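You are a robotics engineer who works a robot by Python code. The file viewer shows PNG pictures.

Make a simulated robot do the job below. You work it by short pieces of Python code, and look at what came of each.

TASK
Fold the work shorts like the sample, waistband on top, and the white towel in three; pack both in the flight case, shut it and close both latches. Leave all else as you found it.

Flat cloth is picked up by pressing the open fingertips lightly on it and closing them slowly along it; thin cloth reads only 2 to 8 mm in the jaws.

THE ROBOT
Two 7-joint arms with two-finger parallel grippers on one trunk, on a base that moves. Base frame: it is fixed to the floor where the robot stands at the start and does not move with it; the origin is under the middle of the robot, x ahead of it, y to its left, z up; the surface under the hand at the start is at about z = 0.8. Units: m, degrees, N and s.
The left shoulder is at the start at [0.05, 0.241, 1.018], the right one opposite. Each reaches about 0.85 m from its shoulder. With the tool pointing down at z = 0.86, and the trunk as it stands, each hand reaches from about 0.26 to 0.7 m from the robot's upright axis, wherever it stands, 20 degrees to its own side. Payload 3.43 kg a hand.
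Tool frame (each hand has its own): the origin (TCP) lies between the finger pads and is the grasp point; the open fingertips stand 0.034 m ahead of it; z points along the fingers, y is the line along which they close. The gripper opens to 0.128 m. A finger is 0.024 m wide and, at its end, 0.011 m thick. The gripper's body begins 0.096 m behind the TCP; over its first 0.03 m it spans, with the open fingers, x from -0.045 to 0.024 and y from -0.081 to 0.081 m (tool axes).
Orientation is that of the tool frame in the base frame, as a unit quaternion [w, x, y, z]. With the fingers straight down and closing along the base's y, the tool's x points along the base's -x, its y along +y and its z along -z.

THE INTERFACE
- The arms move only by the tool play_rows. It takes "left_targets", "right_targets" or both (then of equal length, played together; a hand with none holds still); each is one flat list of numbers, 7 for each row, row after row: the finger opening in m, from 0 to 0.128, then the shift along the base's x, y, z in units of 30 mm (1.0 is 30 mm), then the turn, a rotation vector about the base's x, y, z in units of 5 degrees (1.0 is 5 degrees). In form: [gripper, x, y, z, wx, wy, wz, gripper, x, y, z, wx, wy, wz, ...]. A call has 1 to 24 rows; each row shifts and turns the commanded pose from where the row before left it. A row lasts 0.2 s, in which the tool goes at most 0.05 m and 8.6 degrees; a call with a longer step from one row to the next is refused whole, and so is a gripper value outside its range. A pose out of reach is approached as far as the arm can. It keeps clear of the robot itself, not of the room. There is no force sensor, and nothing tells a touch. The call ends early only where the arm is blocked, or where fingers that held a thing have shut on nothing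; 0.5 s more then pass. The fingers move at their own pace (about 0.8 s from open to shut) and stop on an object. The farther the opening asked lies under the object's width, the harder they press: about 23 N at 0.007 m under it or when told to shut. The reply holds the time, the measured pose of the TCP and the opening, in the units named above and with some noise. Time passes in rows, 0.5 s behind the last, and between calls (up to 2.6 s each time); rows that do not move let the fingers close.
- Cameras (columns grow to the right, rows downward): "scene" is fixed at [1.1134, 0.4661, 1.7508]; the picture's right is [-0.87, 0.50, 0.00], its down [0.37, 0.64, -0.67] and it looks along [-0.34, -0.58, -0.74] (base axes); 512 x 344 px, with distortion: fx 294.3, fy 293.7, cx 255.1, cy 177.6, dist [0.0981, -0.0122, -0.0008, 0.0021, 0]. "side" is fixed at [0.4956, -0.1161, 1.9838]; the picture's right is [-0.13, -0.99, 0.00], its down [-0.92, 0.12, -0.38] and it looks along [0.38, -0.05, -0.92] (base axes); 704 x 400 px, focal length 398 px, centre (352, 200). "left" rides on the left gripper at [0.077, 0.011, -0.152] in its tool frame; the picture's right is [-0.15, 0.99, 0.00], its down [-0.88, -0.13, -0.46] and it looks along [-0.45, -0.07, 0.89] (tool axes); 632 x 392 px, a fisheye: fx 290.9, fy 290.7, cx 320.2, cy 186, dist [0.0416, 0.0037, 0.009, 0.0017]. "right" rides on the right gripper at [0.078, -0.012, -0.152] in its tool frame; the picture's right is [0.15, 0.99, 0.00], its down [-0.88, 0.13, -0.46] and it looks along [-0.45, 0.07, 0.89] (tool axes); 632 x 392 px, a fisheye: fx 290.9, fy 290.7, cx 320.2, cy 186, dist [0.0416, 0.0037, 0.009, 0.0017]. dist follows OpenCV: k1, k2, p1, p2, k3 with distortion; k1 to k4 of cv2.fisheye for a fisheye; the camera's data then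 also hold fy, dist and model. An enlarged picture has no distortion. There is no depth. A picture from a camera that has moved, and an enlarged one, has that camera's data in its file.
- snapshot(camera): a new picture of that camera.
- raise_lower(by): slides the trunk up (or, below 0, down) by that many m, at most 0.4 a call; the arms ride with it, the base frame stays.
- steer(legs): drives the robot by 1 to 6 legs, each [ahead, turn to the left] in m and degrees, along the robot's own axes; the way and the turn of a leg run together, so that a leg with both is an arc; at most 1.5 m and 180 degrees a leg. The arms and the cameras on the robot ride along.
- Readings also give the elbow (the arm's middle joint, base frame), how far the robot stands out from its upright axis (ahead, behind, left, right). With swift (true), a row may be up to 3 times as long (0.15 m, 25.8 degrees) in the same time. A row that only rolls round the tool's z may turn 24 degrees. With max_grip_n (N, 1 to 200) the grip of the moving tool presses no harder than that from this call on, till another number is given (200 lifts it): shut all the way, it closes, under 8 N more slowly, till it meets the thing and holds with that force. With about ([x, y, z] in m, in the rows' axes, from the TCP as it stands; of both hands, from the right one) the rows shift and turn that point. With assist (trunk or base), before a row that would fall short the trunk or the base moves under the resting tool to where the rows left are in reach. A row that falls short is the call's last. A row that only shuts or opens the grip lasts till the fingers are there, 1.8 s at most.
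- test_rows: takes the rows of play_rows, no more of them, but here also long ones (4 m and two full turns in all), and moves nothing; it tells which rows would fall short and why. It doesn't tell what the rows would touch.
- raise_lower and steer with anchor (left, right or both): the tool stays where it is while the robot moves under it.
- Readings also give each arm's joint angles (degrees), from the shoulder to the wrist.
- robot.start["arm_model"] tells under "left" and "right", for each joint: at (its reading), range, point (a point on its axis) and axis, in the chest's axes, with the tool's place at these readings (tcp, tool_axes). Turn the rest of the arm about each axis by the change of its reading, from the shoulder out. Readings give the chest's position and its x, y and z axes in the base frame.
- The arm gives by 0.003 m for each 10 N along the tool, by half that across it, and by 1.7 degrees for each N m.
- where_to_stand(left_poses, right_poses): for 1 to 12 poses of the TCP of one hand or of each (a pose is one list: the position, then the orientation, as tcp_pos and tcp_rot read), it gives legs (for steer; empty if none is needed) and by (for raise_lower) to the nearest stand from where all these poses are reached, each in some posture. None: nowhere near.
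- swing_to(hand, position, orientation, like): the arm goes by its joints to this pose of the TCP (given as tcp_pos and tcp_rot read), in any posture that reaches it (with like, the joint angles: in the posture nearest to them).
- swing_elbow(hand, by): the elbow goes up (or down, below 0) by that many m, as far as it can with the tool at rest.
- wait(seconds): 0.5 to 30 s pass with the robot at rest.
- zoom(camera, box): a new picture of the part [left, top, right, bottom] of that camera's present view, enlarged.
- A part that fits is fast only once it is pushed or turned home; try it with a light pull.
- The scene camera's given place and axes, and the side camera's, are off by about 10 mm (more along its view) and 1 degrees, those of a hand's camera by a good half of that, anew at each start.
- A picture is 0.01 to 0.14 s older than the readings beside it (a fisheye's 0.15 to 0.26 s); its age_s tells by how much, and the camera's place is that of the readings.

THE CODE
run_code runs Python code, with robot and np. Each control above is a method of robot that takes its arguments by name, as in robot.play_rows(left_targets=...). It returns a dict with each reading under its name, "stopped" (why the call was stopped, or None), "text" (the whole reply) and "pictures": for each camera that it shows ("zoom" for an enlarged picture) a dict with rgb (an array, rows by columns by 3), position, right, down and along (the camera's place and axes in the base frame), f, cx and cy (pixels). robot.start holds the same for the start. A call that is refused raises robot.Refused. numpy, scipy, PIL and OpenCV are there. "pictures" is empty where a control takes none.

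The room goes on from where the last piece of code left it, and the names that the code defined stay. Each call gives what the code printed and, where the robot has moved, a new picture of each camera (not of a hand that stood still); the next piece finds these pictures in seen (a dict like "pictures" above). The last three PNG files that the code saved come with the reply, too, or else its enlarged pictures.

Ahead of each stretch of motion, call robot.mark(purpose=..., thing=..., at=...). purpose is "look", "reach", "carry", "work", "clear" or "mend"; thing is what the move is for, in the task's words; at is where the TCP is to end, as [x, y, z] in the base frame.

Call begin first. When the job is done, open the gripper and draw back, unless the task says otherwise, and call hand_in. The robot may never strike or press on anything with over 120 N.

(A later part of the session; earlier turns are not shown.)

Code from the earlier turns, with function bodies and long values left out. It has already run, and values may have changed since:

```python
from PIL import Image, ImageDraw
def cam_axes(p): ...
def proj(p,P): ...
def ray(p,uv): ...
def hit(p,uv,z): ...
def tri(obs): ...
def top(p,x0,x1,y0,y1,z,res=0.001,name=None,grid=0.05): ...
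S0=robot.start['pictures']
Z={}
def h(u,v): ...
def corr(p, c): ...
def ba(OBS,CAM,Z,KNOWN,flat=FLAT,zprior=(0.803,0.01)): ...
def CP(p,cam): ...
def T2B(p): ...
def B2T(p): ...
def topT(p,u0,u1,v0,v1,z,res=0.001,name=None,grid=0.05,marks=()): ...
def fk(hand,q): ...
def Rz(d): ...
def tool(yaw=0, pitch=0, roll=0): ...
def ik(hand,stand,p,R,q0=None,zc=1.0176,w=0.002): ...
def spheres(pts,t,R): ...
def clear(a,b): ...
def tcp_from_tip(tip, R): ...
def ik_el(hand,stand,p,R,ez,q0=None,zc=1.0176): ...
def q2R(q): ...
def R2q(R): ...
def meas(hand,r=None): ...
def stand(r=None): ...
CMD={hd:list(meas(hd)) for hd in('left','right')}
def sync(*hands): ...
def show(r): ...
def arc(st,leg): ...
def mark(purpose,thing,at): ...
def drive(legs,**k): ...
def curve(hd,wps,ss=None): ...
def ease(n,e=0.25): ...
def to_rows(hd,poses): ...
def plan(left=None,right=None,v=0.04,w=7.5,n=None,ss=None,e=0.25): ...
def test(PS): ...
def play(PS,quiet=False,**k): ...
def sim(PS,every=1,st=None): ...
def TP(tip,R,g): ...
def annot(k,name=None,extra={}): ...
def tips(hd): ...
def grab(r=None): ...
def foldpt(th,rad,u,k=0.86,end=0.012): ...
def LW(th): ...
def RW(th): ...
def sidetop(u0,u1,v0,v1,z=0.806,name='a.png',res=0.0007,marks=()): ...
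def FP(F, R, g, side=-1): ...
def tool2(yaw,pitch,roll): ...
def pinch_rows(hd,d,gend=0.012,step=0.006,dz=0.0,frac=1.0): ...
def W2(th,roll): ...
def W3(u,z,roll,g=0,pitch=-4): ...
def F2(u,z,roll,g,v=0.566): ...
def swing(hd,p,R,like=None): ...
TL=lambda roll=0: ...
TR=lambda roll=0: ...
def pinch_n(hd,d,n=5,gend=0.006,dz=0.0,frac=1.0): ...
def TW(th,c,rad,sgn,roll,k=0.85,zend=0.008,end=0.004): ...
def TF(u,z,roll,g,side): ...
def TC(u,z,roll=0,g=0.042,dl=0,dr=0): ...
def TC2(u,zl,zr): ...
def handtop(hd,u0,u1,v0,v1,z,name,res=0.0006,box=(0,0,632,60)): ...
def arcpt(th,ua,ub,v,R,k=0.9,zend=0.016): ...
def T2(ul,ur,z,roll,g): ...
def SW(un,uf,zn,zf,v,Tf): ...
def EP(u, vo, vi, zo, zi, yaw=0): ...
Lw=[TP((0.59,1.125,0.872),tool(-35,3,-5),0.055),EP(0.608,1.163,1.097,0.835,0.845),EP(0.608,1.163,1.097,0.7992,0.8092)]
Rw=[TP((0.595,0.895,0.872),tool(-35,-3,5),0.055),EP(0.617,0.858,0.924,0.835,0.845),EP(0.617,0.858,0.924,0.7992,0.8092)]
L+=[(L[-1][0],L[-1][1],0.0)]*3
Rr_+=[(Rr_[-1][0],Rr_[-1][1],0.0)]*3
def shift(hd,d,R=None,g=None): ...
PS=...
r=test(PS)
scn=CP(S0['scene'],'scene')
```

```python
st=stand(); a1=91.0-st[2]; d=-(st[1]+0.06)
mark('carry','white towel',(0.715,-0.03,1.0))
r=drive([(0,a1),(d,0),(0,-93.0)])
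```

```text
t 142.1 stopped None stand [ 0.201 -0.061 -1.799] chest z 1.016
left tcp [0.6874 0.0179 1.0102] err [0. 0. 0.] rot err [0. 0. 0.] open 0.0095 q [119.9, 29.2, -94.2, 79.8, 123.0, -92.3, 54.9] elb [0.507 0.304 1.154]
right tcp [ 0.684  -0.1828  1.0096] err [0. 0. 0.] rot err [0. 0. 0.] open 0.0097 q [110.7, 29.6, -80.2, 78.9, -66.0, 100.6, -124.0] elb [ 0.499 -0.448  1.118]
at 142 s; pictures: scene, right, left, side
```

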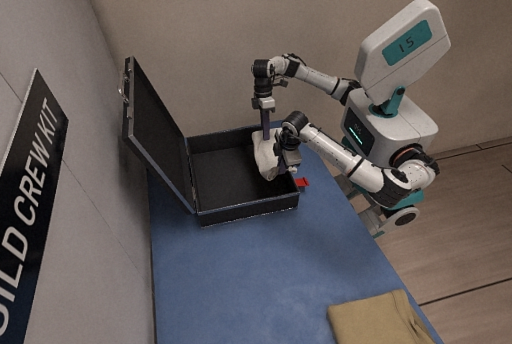

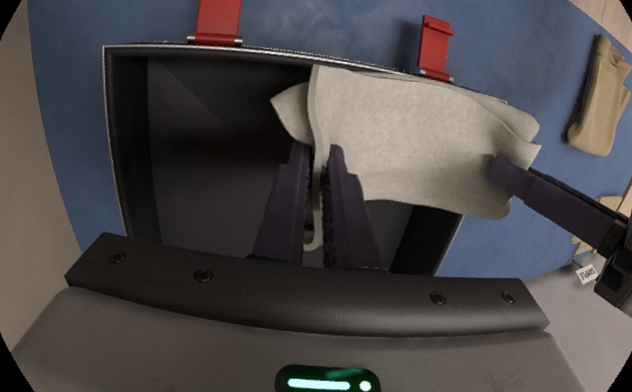

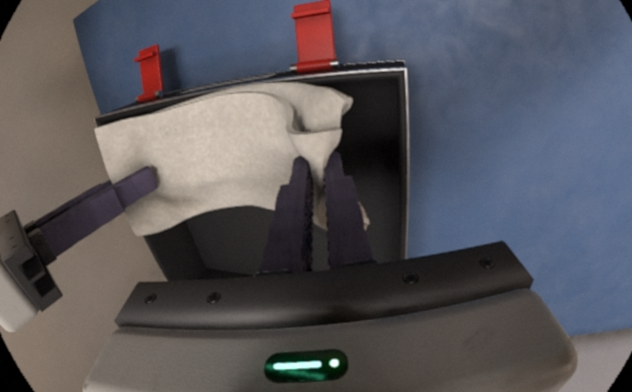

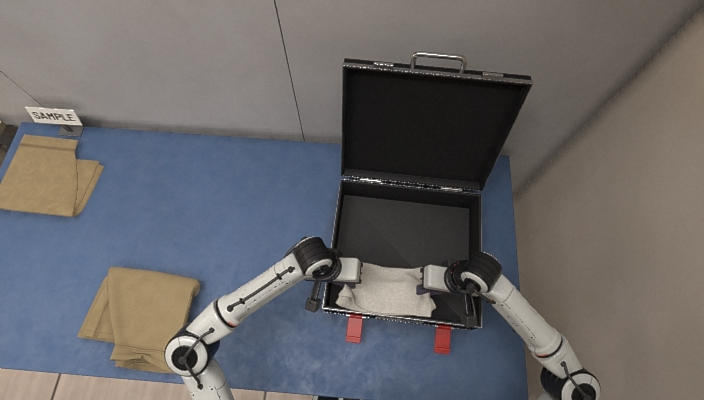

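```python
Z['c13']=robot.zoom(camera='scene',box=[235,110,325,200])['pictures']['zoom']
Z['s13']=robot.zoom(camera='side',box=[310,240,490,340])['pictures']['zoom']
Z['r13']=robot.zoom(camera='right',box=[90,0,470,290])['pictures']['zoom']
scc=CP(Z['sccase'],'scene'); sdc=CP(Z['sdcase'],'side'); sd=CP(S0['side'],'side')
print('floor FR',[B2T(x) for x in [tri([(scc,h(603,185)),(CP(seen['right'],'right'),(148,57))])[0]]])
X,e=tri([(scc,h(181,257)),(sd,(469.5,208))]); print('floor BR',B2T(X),e)
for uv in [(344,196),(469.5,208)]: print(B2T(hit(sd,uv,0.812)))
print(B2T(hit(CP(seen['right'],'right'),(148,57),0.812)),B2T(hit(scc,h(603,185),0.812)),B2T(hit(scc,h(181,257),0.812)))
for uv in [(103,45),(118,56)]: print('rim',B2T(hit(CP(seen['right'],'right'),uv,0.906)))
for uv in [(407,68),(398,77)]: print('rim',B2T(hit(CP(seen['left'],'left'),uv,0.906)))
```

```text
floor FR [array([ 0.632 , -0.3303,  0.8114])]
floor BR [ 0.9866 -0.3448  0.8088] [array([-0.8, -0.4]), array([-0.2,  0.4])]
[0.9941 0.0557 0.812 ]
[ 0.9866 -0.3446  0.812 ]
[ 0.6329 -0.3307  0.812 ] [ 0.6314 -0.3289  0.812 ] [ 0.9855 -0.3401  0.812 ]
rim [ 0.6152 -0.3412  0.906 ]
rim [ 0.6247 -0.3283  0.906 ]
rim [0.6291 0.0776 0.906 ]
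rim [0.6363 0.0692 0.906 ]
at 142 s; pictures: 198_zoom.png, 199_zoom.png, 200_zoom.png
```

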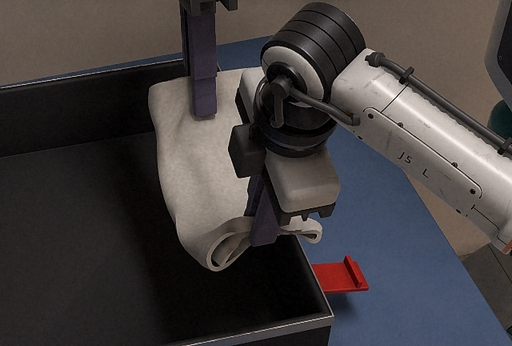

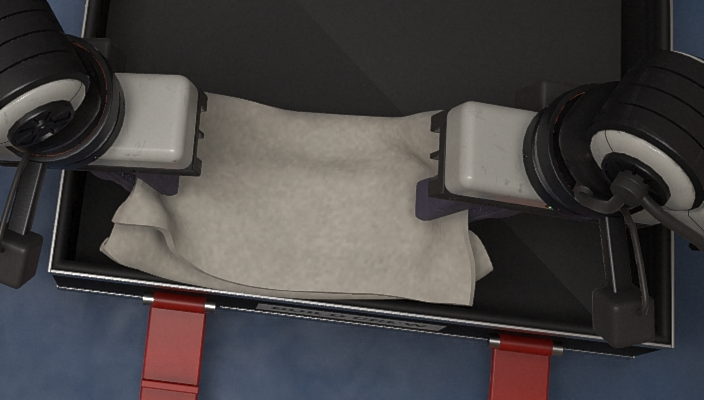

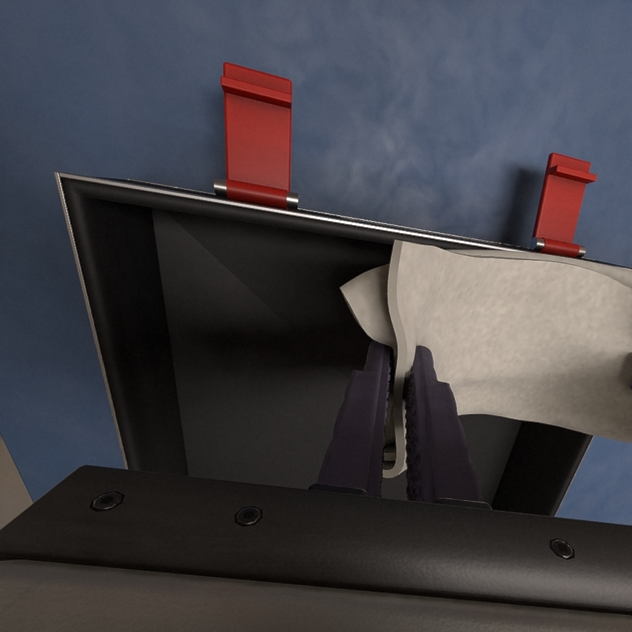

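```python
CY=-1.95; CO=np.array([0.622,-0.132,0])
def C2T(a,b,z): return CO+Rz(CY)@np.array([a,b,0])+[0,0,z]
def tip_of(p,R): return p+R[:,2]*0.034
tl,tr=tip_of(*CMD['left'][:2]),tip_of(*CMD['right'][:2]); half=np.linalg.norm(tl-tr)/2; print(tl,tr,half)
def pair(a,z,pitch=0,hf=half,roll=15,g=0):
    return TP(C2T(a,hf,z),tool(CY,pitch,-roll),g),TP(C2T(a,-hf,z),tool(CY,pitch,roll),g)
W=[pair(0.125,0.955,4),pair(0.145,0.885,7),pair(0.125,0.85,6),pair(0.098,0.832,2),pair(0.088,0.825,0,half+0.003)]
PS=plan(left=[w[0] for w in W],right=[w[1] for w in W],v=0.022); sim(PS,4); r=test(PS)
if 'every row' in r['text']:
    mark('carry','white towel',PS['left'][-1][0]); play(PS)
    robot.zoom(camera='side',box=[310,240,490,340])
```

```text
[0.6872 0.009  0.9774] [ 0.6841 -0.1741  0.9767] 0.09158338561637817
0 err 0.0 0.0 clear 0.082 [120.  28. -94.  78. 123. -92.  54.] [ 111.   30.  -80.   78.  -67.  101. -125.]
4 err 0.0 0.0 clear 0.083 [117.  18. -95.  65. 120. -90.  50.] [ 109.   31.  -82.   70.  -71.  100. -135.]
8 err 0.0 0.0 clear 0.083 [112.  16. -98.  64. 115. -83.  48.] [ 104.   32.  -84.   71.  -76.   92. -137.]
12 err 0.0 0.0 clear 0.083 [ 108.   21. -101.   76.  112.  -75.   53.] [  98.   38.  -86.   82.  -78.   85. -134.]
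16 err 0.0 0.0 clear 0.088 [ 106.   24. -101.   82.  114.  -75.   55.] [  96.   41.  -87.   88.  -75.   86. -132.]
17 rows: every row is in reach
t 146.0 stopped None stand [ 0.201 -0.061 -1.811] chest z 1.0164
left tcp [ 0.7132 -0.032   0.8585] err [-0.0003 -0.0003  0.0007] rot err [-0.  -0.3  0.1] open 0.0095 q [106.1, 23.9, -100.9, 82.8, 113.2, -75.0, 56.0] elb [0.543 0.276 1.093]
right tcp [ 0.7066 -0.239   0.8577] err [ 0.0002 -0.0007 -0.0001] rot err [ 0.2  0.1 -0. ] open 0.0097 q [95.6, 40.9, -85.7, 88.0, -75.8, 86.8, -131.8] elb [ 0.484 -0.5    1.042]
at 146 s; pictures: scene, right, left, side, 203_zoom.png
```

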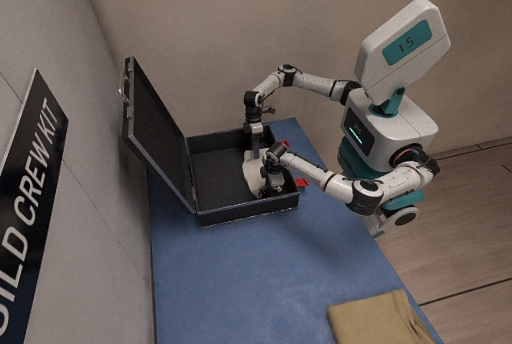

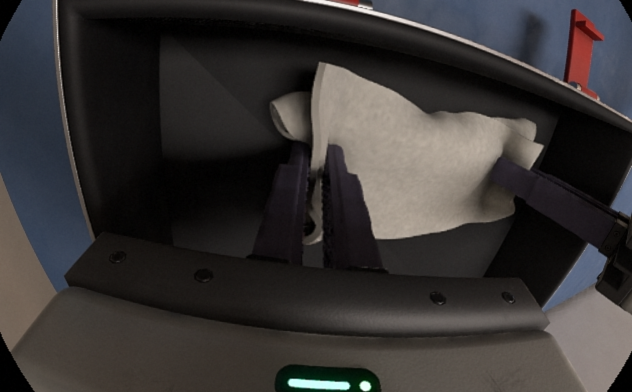

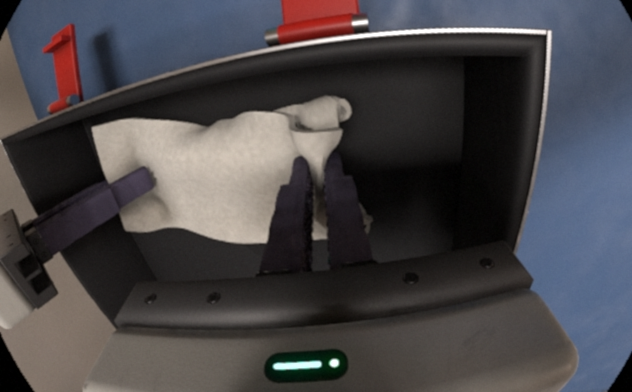

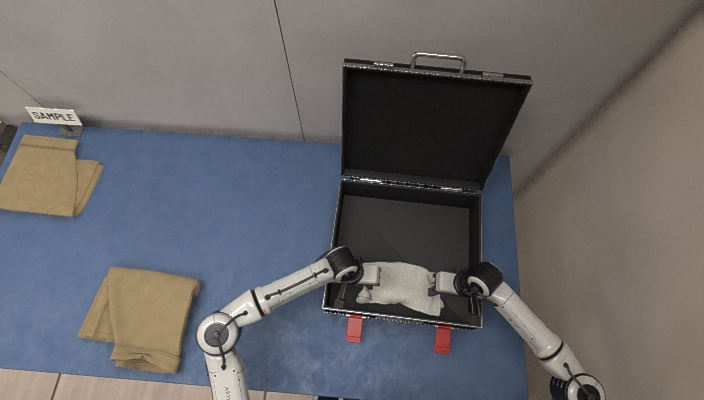

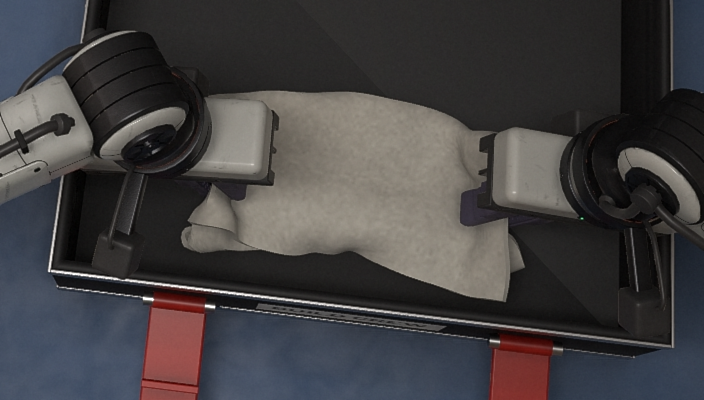

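```python
robot.zoom(camera='left',box=[70,60,400,270]); robot.zoom(camera='right',box=[250,40,570,260]); robot.zoom(camera='scene',box=[235,135,305,205])
```

```text
at 146 s; pictures: 205_zoom.png, 206_zoom.png, 207_zoom.png
```

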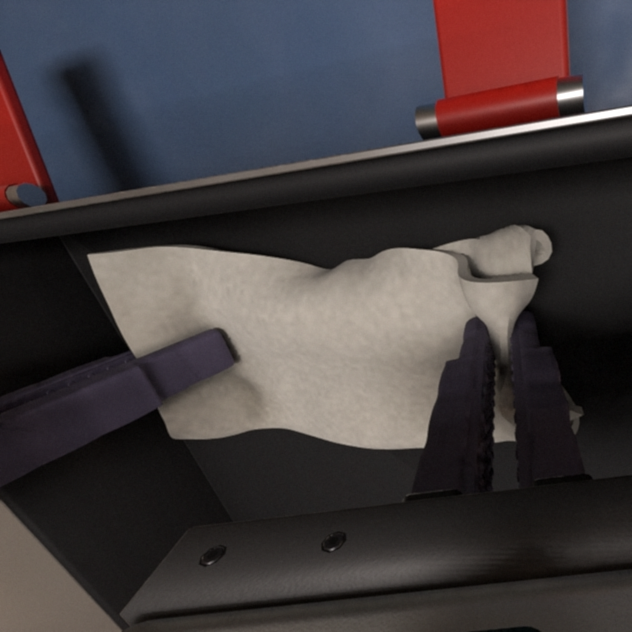

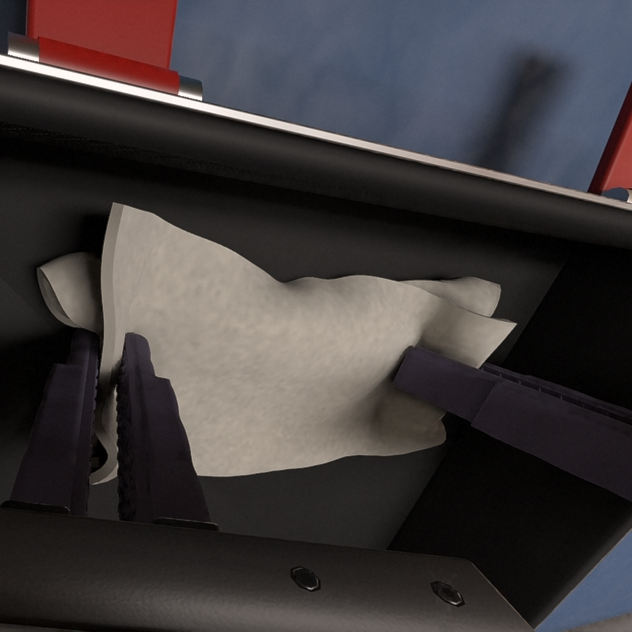

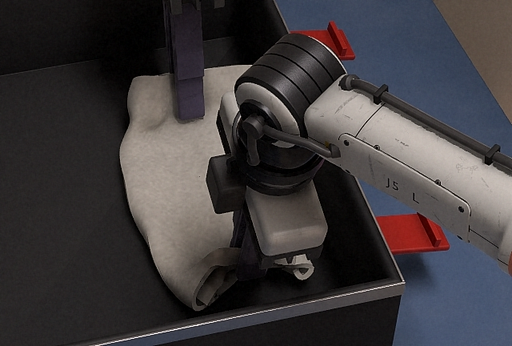

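```python
W=[pair(0.098,0.834,-2,half+0.004),pair(0.112,0.833,-2,half+0.005),pair(0.122,0.825,0,half+0.005)]
PS=plan(left=[w[0] for w in W],right=[w[1] for w in W],v=0.01)
mark('carry','white towel',PS['left'][-1][0]); play(PS)
robot.zoom(camera='side',box=[310,230,490,330]); robot.zoom(camera='scene',box=[230,135,300,205]);
```

```text
t 147.6 stopped None stand [ 0.201 -0.061 -1.811] chest z 1.0164
left tcp [ 0.7472 -0.0308  0.8578] err [-0.0003  0.0001 -0.    ] rot err [-0.1  0.1 -0. ] open 0.0095 q [103.8, 20.0, -99.8, 71.7, 113.7, -77.9, 49.3] elb [0.552 0.256 1.084]
right tcp [ 0.7395 -0.2415  0.8576] err [-0.0008 -0.0001 -0.0002] rot err [ 0.2 -0.2 -0.1] open 0.0097 q [95.2, 36.5, -85.6, 78.4, -76.3, 87.7, -137.1] elb [ 0.498 -0.48   1.042]
at 148 s; pictures: scene, right, left, side, 209_zoom.png, 210_zoom.png
```

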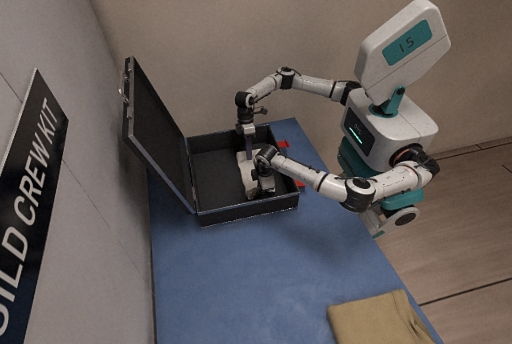

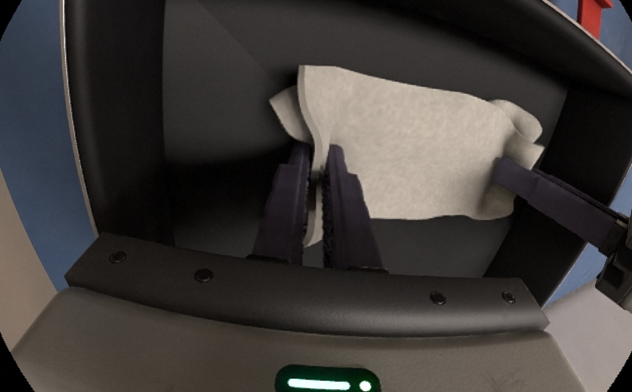

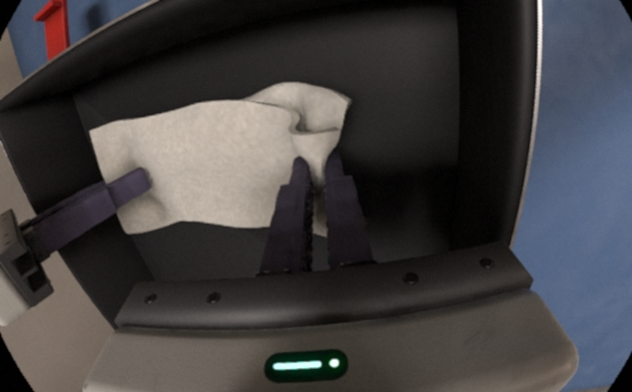

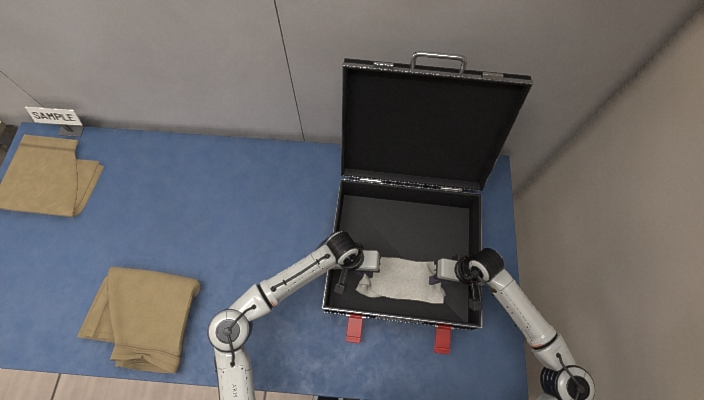

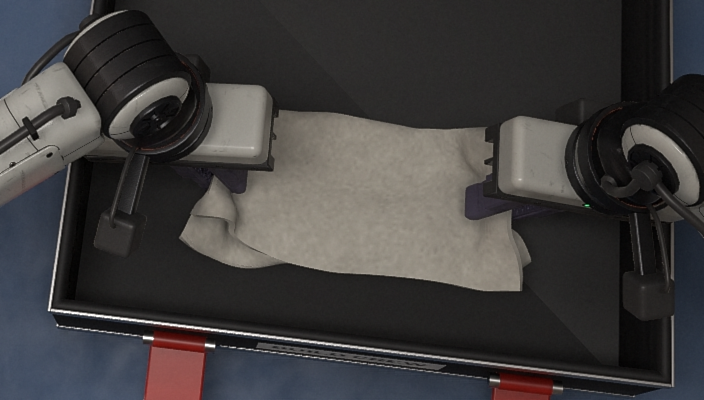

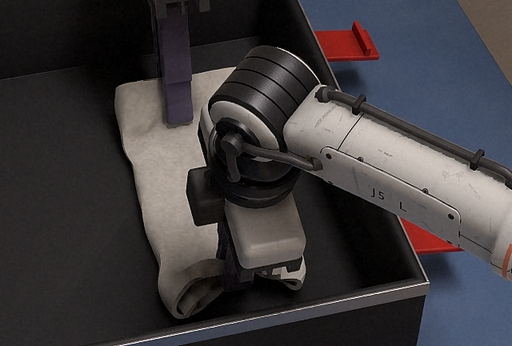

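```python
def CE(a,bi,g,zi,zo,sgn):
    roll=np.degrees(np.arcsin((zi-zo)/max(g,0.012)))
    return TP(C2T(a,sgn*(bi+g/2),(zi+zo)/2),tool(CY,0,-sgn*roll),g)
bi=half+0.005-0.005
W=[pair(0.116,0.824,0,half+0.005),pair(0.110,0.8235,0,half+0.005)]
for g,zi,zo in [(0.018,0.826,0.8215),(0.028,0.827,0.821),(0.04,0.828,0.821),(0.052,0.828,0.821),(0.062,0.828,0.821),(0.062,0.829,0.823),(0.062,0.845,0.841),(0.062,0.875,0.873),(0.062,0.91,0.91),(0.062,0.94,0.94),(0.062,0.96,0.96)]:
    W.append((CE(0.110,bi,g,zi,zo,1),CE(0.110,bi,g,zi,zo,-1)))
PS={'left':[w[0] for w in W],'right':[w[1] for w in W]}
r=test(PS)
if 'every row' in r['text']:
    mark('clear','white towel',PS['left'][-1][0]); play(PS)
    robot.zoom(camera='side',box=[310,230,490,330]); robot.zoom(camera='scene',box=[230,135,300,205]);
```

```text
13 rows: every row is in reach
t 150.7 stopped None stand [ 0.201 -0.061 -1.811] chest z 1.0159
left tcp [ 0.7357 -0.013   0.9944] err [-0.0004  0.0002  0.0004] rot err [-0.2 -0.2 -0.1] open 0.0622 q [119.4, 9.0, -101.1, 56.7, 117.7, -100.6, 47.3] elb [0.531 0.199 1.165]
right tcp [ 0.7274 -0.2582  0.9941] err [-0.0003  0.      0.0001] rot err [ 0.2 -0.2 -0. ] open 0.062 q [115.7, 26.4, -93.2, 67.1, -71.6, 106.1, -137.0] elb [ 0.498 -0.432  1.139]
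at 151 s; pictures: scene, right, left, side, 214_zoom.png, 215_zoom.png
```

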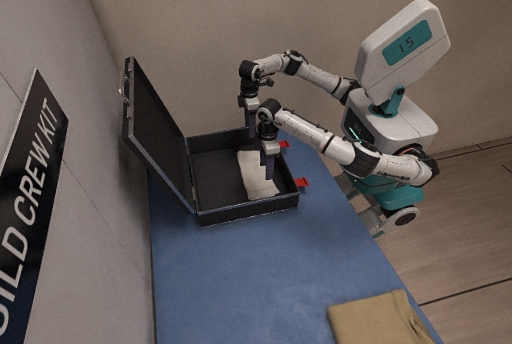

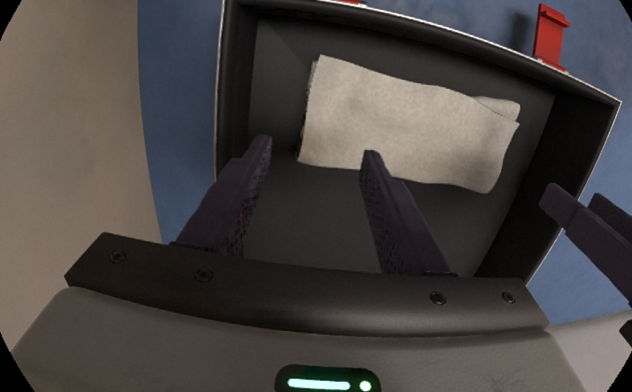

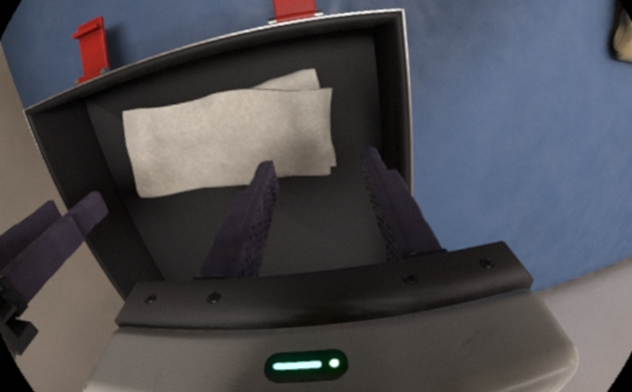

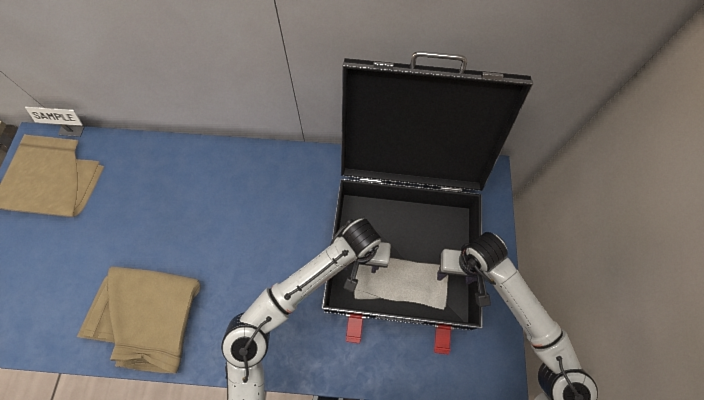

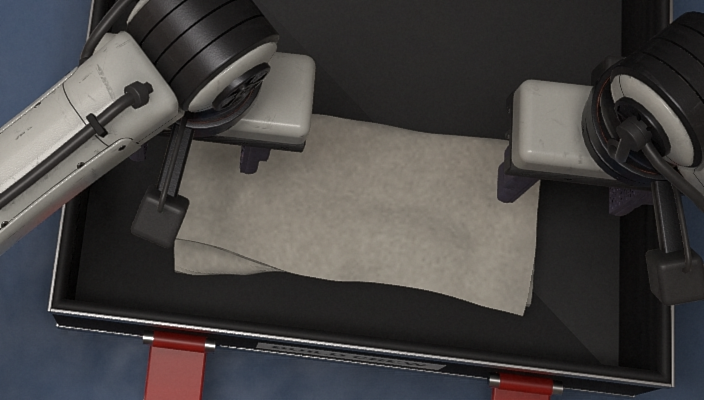

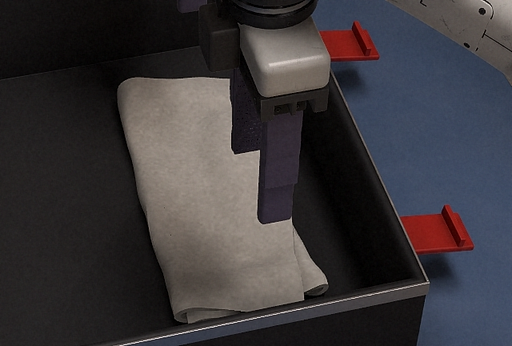

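```python
topT(CP(seen['left'],'left'),0.6,0.86,-0.33,0.08,0.825,0.0005,'a.png'); topT(CP(seen['right'],'right'),0.6,0.86,-0.33,0.08,0.825,0.0005,'b.png')
Image.fromarray(np.hstack([robot.zoom(camera=c,box=b)['pictures']['zoom']['rgb'] for c,b in(('left',[240,50,370,200]),('right',[270,40,400,190]))])).save('c.png')
```

```text
at 151 s; pictures: a.png, b.png, c.png
```

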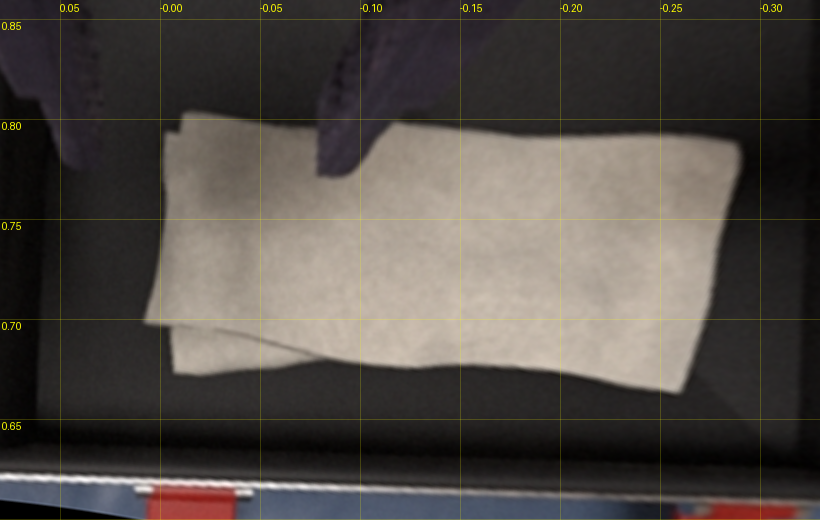

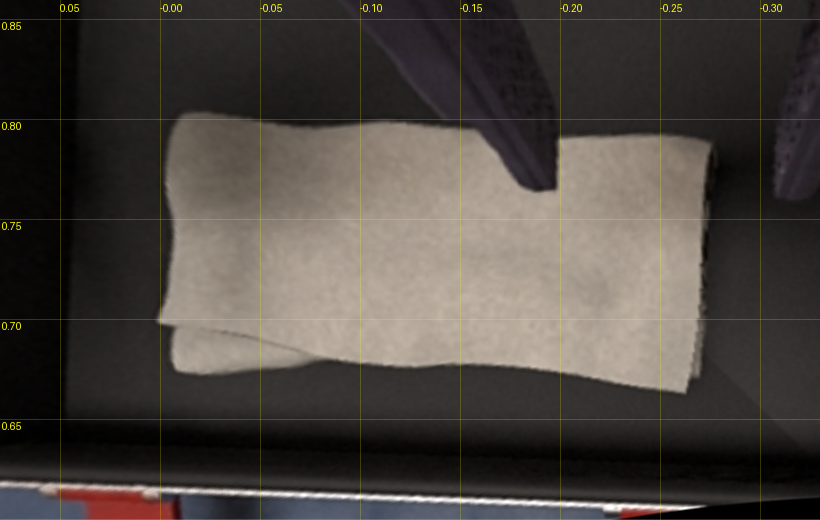

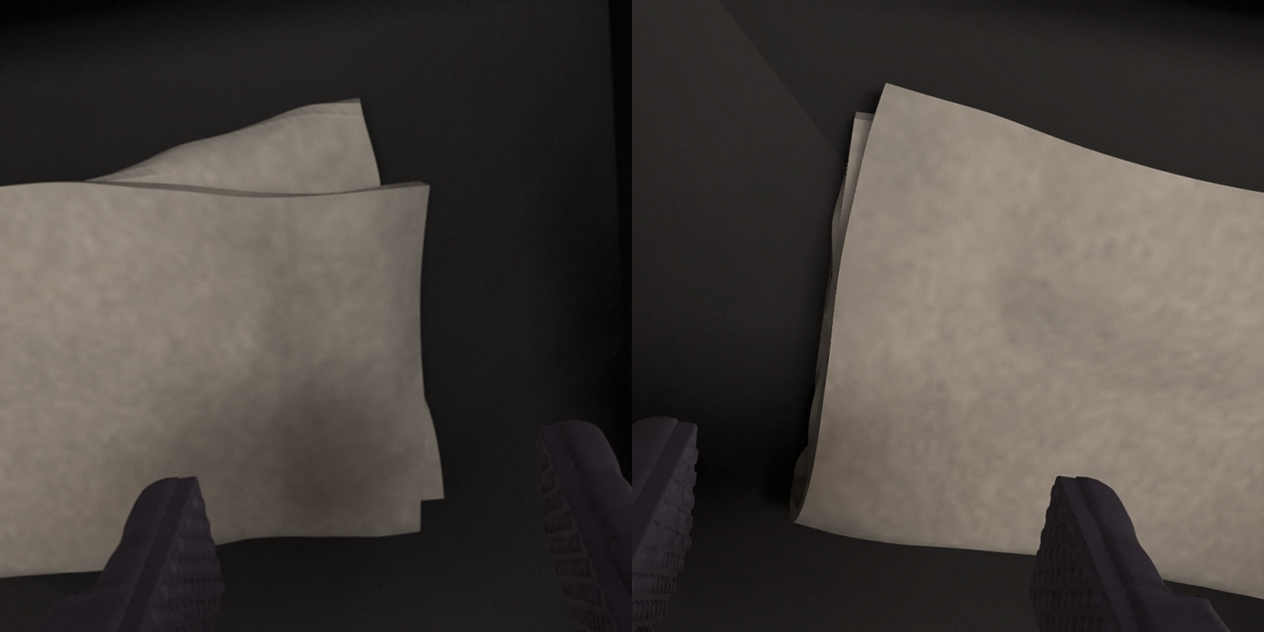

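```python
zc_=CP(robot.zoom(camera='scene',box=[230,140,290,205])['pictures']['zoom'],'scene')
I=Image.fromarray(zc_['rgb']).resize((1024,692),Image.BICUBIC); d=ImageDraw.Draw(I)
edge=[(0.698,0.003),(0.69,-0.05),(0.679,-0.09),(0.677,-0.13),(0.677,-0.17),(0.672,-0.22),(0.663,-0.262)]
for z,c in[(0.82,'blue'),(0.835,'green'),(0.85,'red')]:
    for u,v in edge:
        q=(proj(zc_,T2B((u,v,z)))+0.5)*2; d.ellipse([q[0]-2,q[1]-2,q[0]+2,q[1]+2],fill=c)
I.save('a.png')
```

```text
at 151 s; pictures: a.png
```

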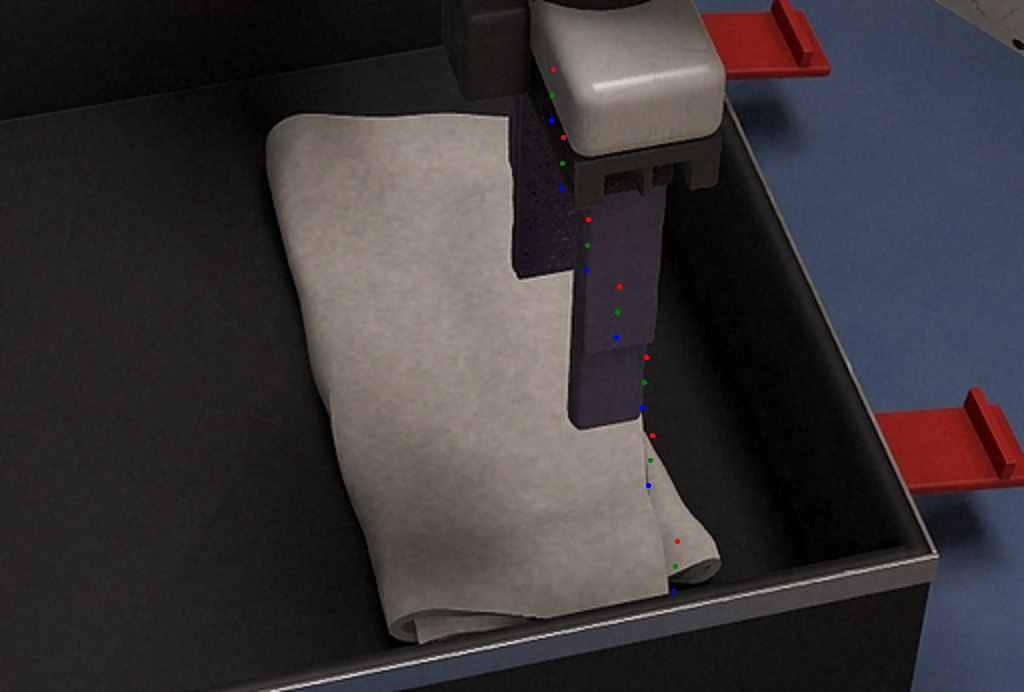

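```python
st=stand()
mark('reach','work shorts',(0.68,0.69,0.84))
r=drive([(0,91.5-st[2]),(0.595-st[1],0),(0,-92.5)])
```

```text
t 162.3 stopped None stand [ 0.182  0.591 -0.562] chest z 1.0159
left tcp [0.7163 0.6504 0.9943] err [0. 0. 0.] rot err [0. 0. 0.] open 0.0622 q [119.2, 8.6, -100.9, 56.1, 117.4, -101.0, 47.4] elb [0.507 0.856 1.164]
right tcp [0.7135 0.4056 0.9936] err [0. 0. 0.] rot err [0. 0. 0.] open 0.062 q [115.5, 26.2, -93.1, 66.7, -71.7, 106.4, -137.1] elb [0.488 0.228 1.139]
at 162 s; pictures: scene, right, left, side
```

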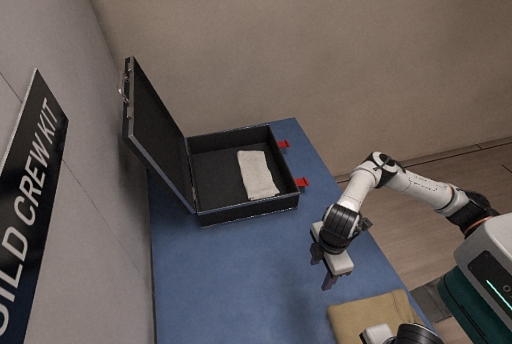

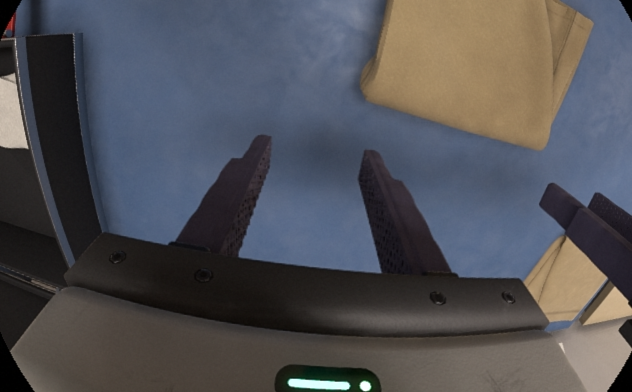

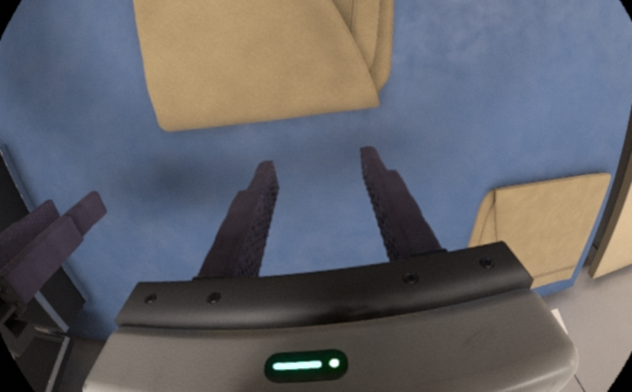

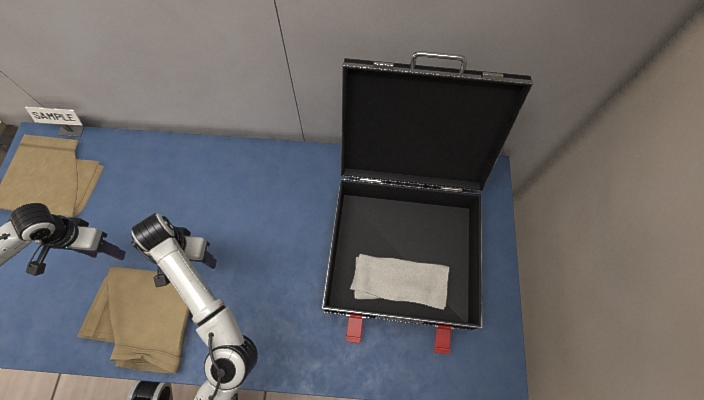

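```python
lc,rc=CP(seen['left'],'left'),CP(seen['right'],'right')
for a,b in [((379,105),(546,149)),((163,131),(366,99))]:
    X,e=tri([(lc,a),(rc,b)]); print(B2T(X),e)
for uv in [(180,130),(200,128),(270,121),(340,113),(360,110)]: print(B2T(hit(lc,uv,0.815)).round(4),end=' ')
print()
qL=[100,29,-93,84,103,-85,-34]; qR=[101,29,-95,84,-76,84,-36]
for st,zc,u,vc,z,roll in [((0.182,0.591,0),1.016,0.675,0.592,0.806,-8),((0.182,0.591,0),1.016,0.62,0.592,0.99,10),((0.182,0.591,0),1.2,0.62,0.592,1.175,10),((0.22,-0.08,-2),1.2,0.72,-0.135,1.175,10),((0.22,-0.08,-2),1.2,0.72,-0.135,1.07,5),((0.22,-0.08,-2),1.2,0.85,-0.14,0.98,10),((0.22,-0.08,-2),1.2,0.94,-0.145,0.84,20),((0.26,-0.08,-2),1.2,0.94,-0.145,0.84,12),((0.30,-0.08,-2),1.2,0.94,-0.145,0.84,3)]:
    RLt=tool(-90,10,roll); RRt=tool(-90,-10,roll)
    a=ik('left',st,tcp_from_tip((u,vc+0.105,z),RLt),RLt,qL,zc); b=ik('right',st,tcp_from_tip((u,vc-0.105,z),RRt),RRt,qR,zc); qL,qR=a[0],b[0]
    print(u,z,round(a[1],3),round(b[1],3),qL.round(),qR.round(),clear(a,b).round(3),b[3][3].round(2))
```

```text
[0.7034 0.7214 0.8311] [array([-0.2, -1.1]), array([-0.2,  0.9])]
[0.6899 0.4563 0.827 ] [array([-0., -0.]), array([-0.,  0.])]
[0.6961 0.4739 0.815 ] [0.6994 0.5023 0.815 ] [0.7079 0.5928 0.815 ] [0.7118 0.677  0.815 ] [0.7115 0.7011 0.815 ] 
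0.675 0.806 0.0 0.0 [ 98.  27. -92.  80. 109. -90. -37.] [ 99.  27. -94.  80. -70.  89. -37.] 0.102 [0.51 0.23 1.06]
0.62 0.99 0.0 0.0 [119.  34. -82.  99. 112. -96. -21.] [120.  34. -84.  98. -67.  95. -22.] 0.102 [0.46 0.19 1.15]
0.62 1.175 0.0 0.0 [119.  34. -82.  98. 112. -96. -21.] [120.  34. -84.  98. -67.  95. -22.] 0.102 [0.46 0.19 1.34]
0.72 1.175 0.0 0.0 [117.  23. -85.  82. 109. -95. -26.] [117.  34. -86.  84. -70.  97. -38.] 0.102 [ 0.49 -0.49  1.32]
0.72 1.07 0.0 0.0 [107.  26. -89.  88. 105. -88. -25.] [108.  36. -90.  90. -74.  89. -37.] 0.102 [ 0.5  -0.5   1.28]
0.85 0.98 0.0 0.0 [ 97.  14. -95.  59.  97. -77. -44.] [ 97.  24. -94.  61. -81.  78. -56.] 0.102 [ 0.55 -0.44  1.23]
0.94 0.84 0.0 0.0 [ 81.  -1. -98.  27.  92. -56. -62.] [ 81.  10. -96.  32. -85.  57. -73.] 0.102 [ 0.56 -0.37  1.15]
0.94 0.84 0.0 0.0 [ 82.   2. -97.  32.  94. -64. -59.] [ 82.  12. -96.  36. -83.  65. -70.] 0.102 [ 0.6  -0.38  1.16]
0.94 0.84 0.0 0.0 [ 82.   1. -96.  31.  98. -73. -60.] [ 83.  12. -96.  36. -80.  74. -70.] 0.102 [ 0.64 -0.38  1.16]
at 162 s; pictures: none, as the robot has not moved
```

```python
vL,vR=0.697,0.487
Lw=[TP((0.695,0.68,0.91),tool(-55,5,-5),0.068),SW(0.652,0.718,0.865,0.854,vL,TL),SW(0.650,0.715,0.811,0.7995,vL,TL)]
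Rw=[TP((0.688,0.455,0.91),tool(-55,-5,-5),0.068),SW(0.640,0.706,0.865,0.854,vR,TR),SW(0.638,0.703,0.811,0.7995,vR,TR)]
PS=plan(left=Lw,right=Rw,ss=[0.45,0.74,1],v=0.025,w=8.3,e=0.15)
for hd in PS: PS[hd]=[(p,R,0.066) for p,R,_ in PS[hd]]
sim(PS,3); r=test(PS)
if 'every row' in r['text']:
    mark('reach','work shorts',PS['left'][-1][0]); play(PS)
    robot.zoom(camera='left',box=[200,70,460,270]); robot.zoom(camera='right',box=[200,70,460,270]);
```

```text
0 err 0.0 0.0 clear 0.063 [ 119.   10. -100.   58.  117. -100.   45.] [ 116.   26.  -93.   67.  -71.  106. -133.]
3 err 0.0 0.0 clear 0.076 [117.  16. -98.  66. 115. -97.  26.] [ 115.   24.  -96.   68.  -68.  105. -109.]
6 err 0.0 0.0 clear 0.078 [113.  21. -95.  72. 114. -95.   4.] [114.  22. -98.  69. -64. 102. -83.]
9 err 0.0 0.0 clear 0.081 [108.  24. -93.  73. 114. -96. -21.] [ 112.   21. -101.   71.  -60.   97.  -58.]
12 err 0.0 0.0 clear 0.09 [103.  24. -93.  73. 113. -96. -39.] [ 110.   23. -103.   75.  -59.   90.  -40.]
15 err 0.0 0.0 clear 0.09 [ 99.  25. -94.  75. 111. -92. -39.] [ 106.   23. -105.   77.  -61.   86.  -40.]
16 err 0.0 0.0 clear 0.09 [ 99.  25. -94.  75. 111. -92. -39.] [ 106.   23. -105.   77.  -61.   85.  -40.]
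17 rows: every row is in reach
t 166.2 stopped None stand [ 0.182  0.591 -0.573] chest z 1.0156
left tcp [0.6881 0.6904 0.8417] err [-0.0005 -0.0005  0.0017] rot err [ 0.1 -0.5 -0.2] open 0.066 q [98.7, 25.1, -93.6, 75.3, 110.0, -91.9, -38.4] elb [0.522 0.942 1.058]
right tcp [0.6766 0.4933 0.842 ] err [-0.0001  0.0002  0.002 ] rot err [ 0.  -0.1  0.2] open 0.066 q [104.6, 23.5, -102.8, 76.8, -62.6, 86.6, -39.5] elb [0.512 0.241 1.085]
at 166 s; pictures: scene, right, left, side, 224_zoom.png, 225_zoom.png
```

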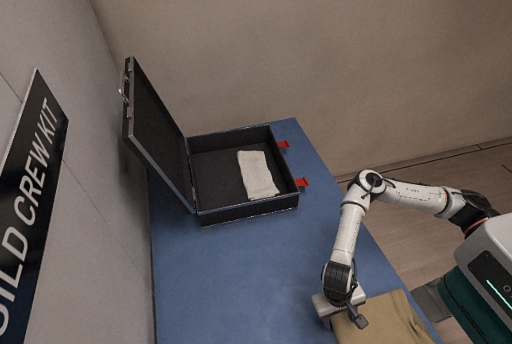

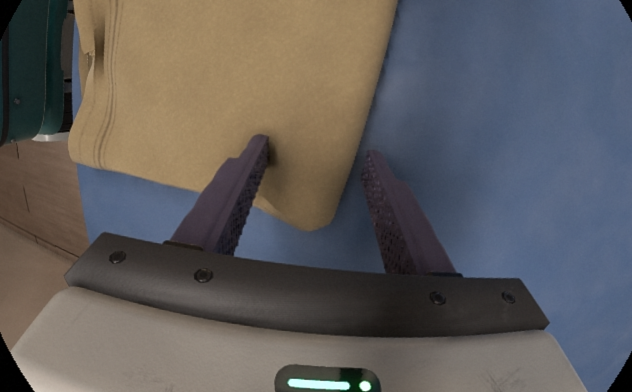

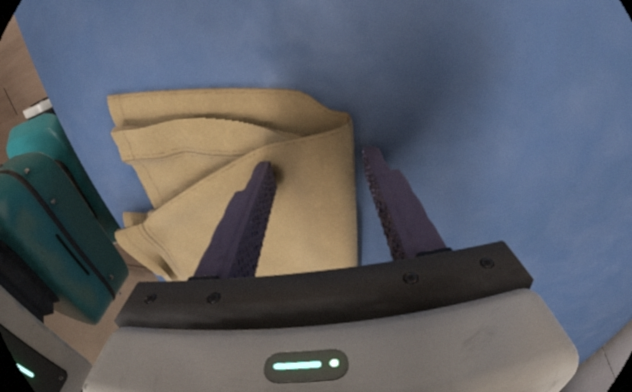

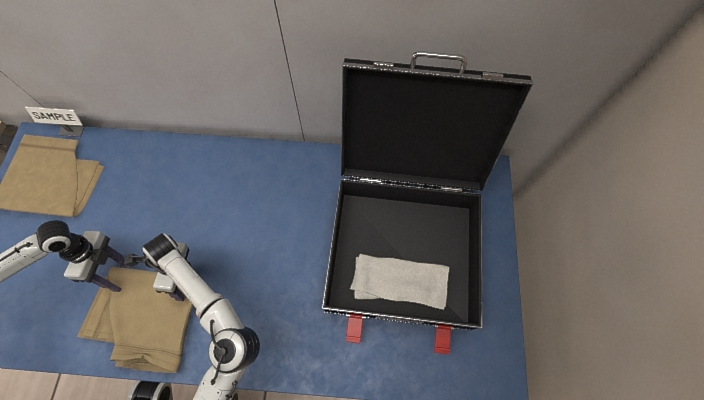

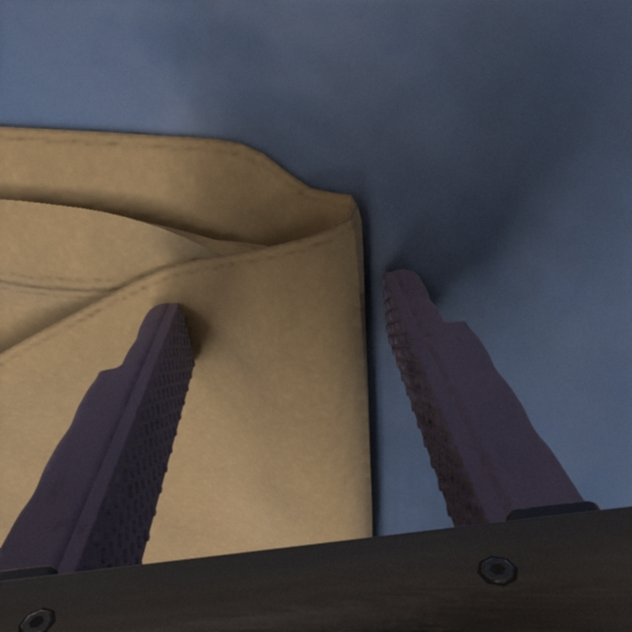

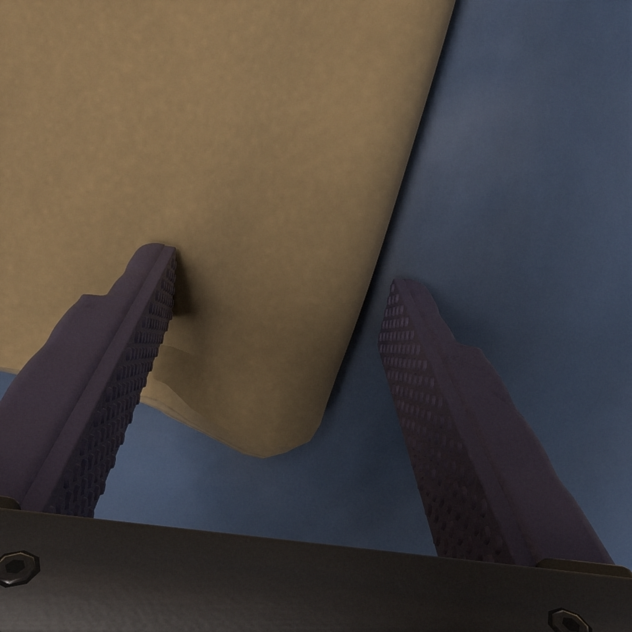

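```python
L=[];Rr_=[]
for g in [0.059,0.053,0.047,0.041,0.035,0.029,0.023]:
    dz=min(0.0115,g*np.tan(np.radians(15))); zn=0.811
    L.append(SW(0.650,0.650+g,zn,zn-dz,vL,TL)); Rr_.append(SW(0.638,0.638+g,zn,zn-dz,vR,TR))
L+=[(L[-1][0],L[-1][1],0.0)]*3; Rr_+=[(Rr_[-1][0],Rr_[-1][1],0.0)]*3
mark('reach','work shorts',L[-1][0]); r=play({'left':L,'right':Rr_})
robot.zoom(camera='left',box=[200,70,460,270]); robot.zoom(camera='right',box=[200,70,460,270]);
```

```text
t 169.2 stopped None stand [ 0.182  0.591 -0.573] chest z 1.0165
left tcp [0.6706 0.6905 0.8428] err [-0.     -0.0006  0.0007] rot err [-0.2 -0.2  0.2] open 0.0105 q [97.6, 25.0, -92.7, 74.6, 113.2, -95.2, -37.6] elb [0.523 0.941 1.054]
right tcp [0.6579 0.4929 0.8444] err [-0.0007 -0.      0.0023] rot err [0.3 0.1 0. ] open 0.013 q [104.5, 23.5, -103.4, 76.4, -58.4, 89.3, -39.3] elb [0.513 0.241 1.085]
at 169 s; pictures: scene, right, left, side, 228_zoom.png, 229_zoom.png
```

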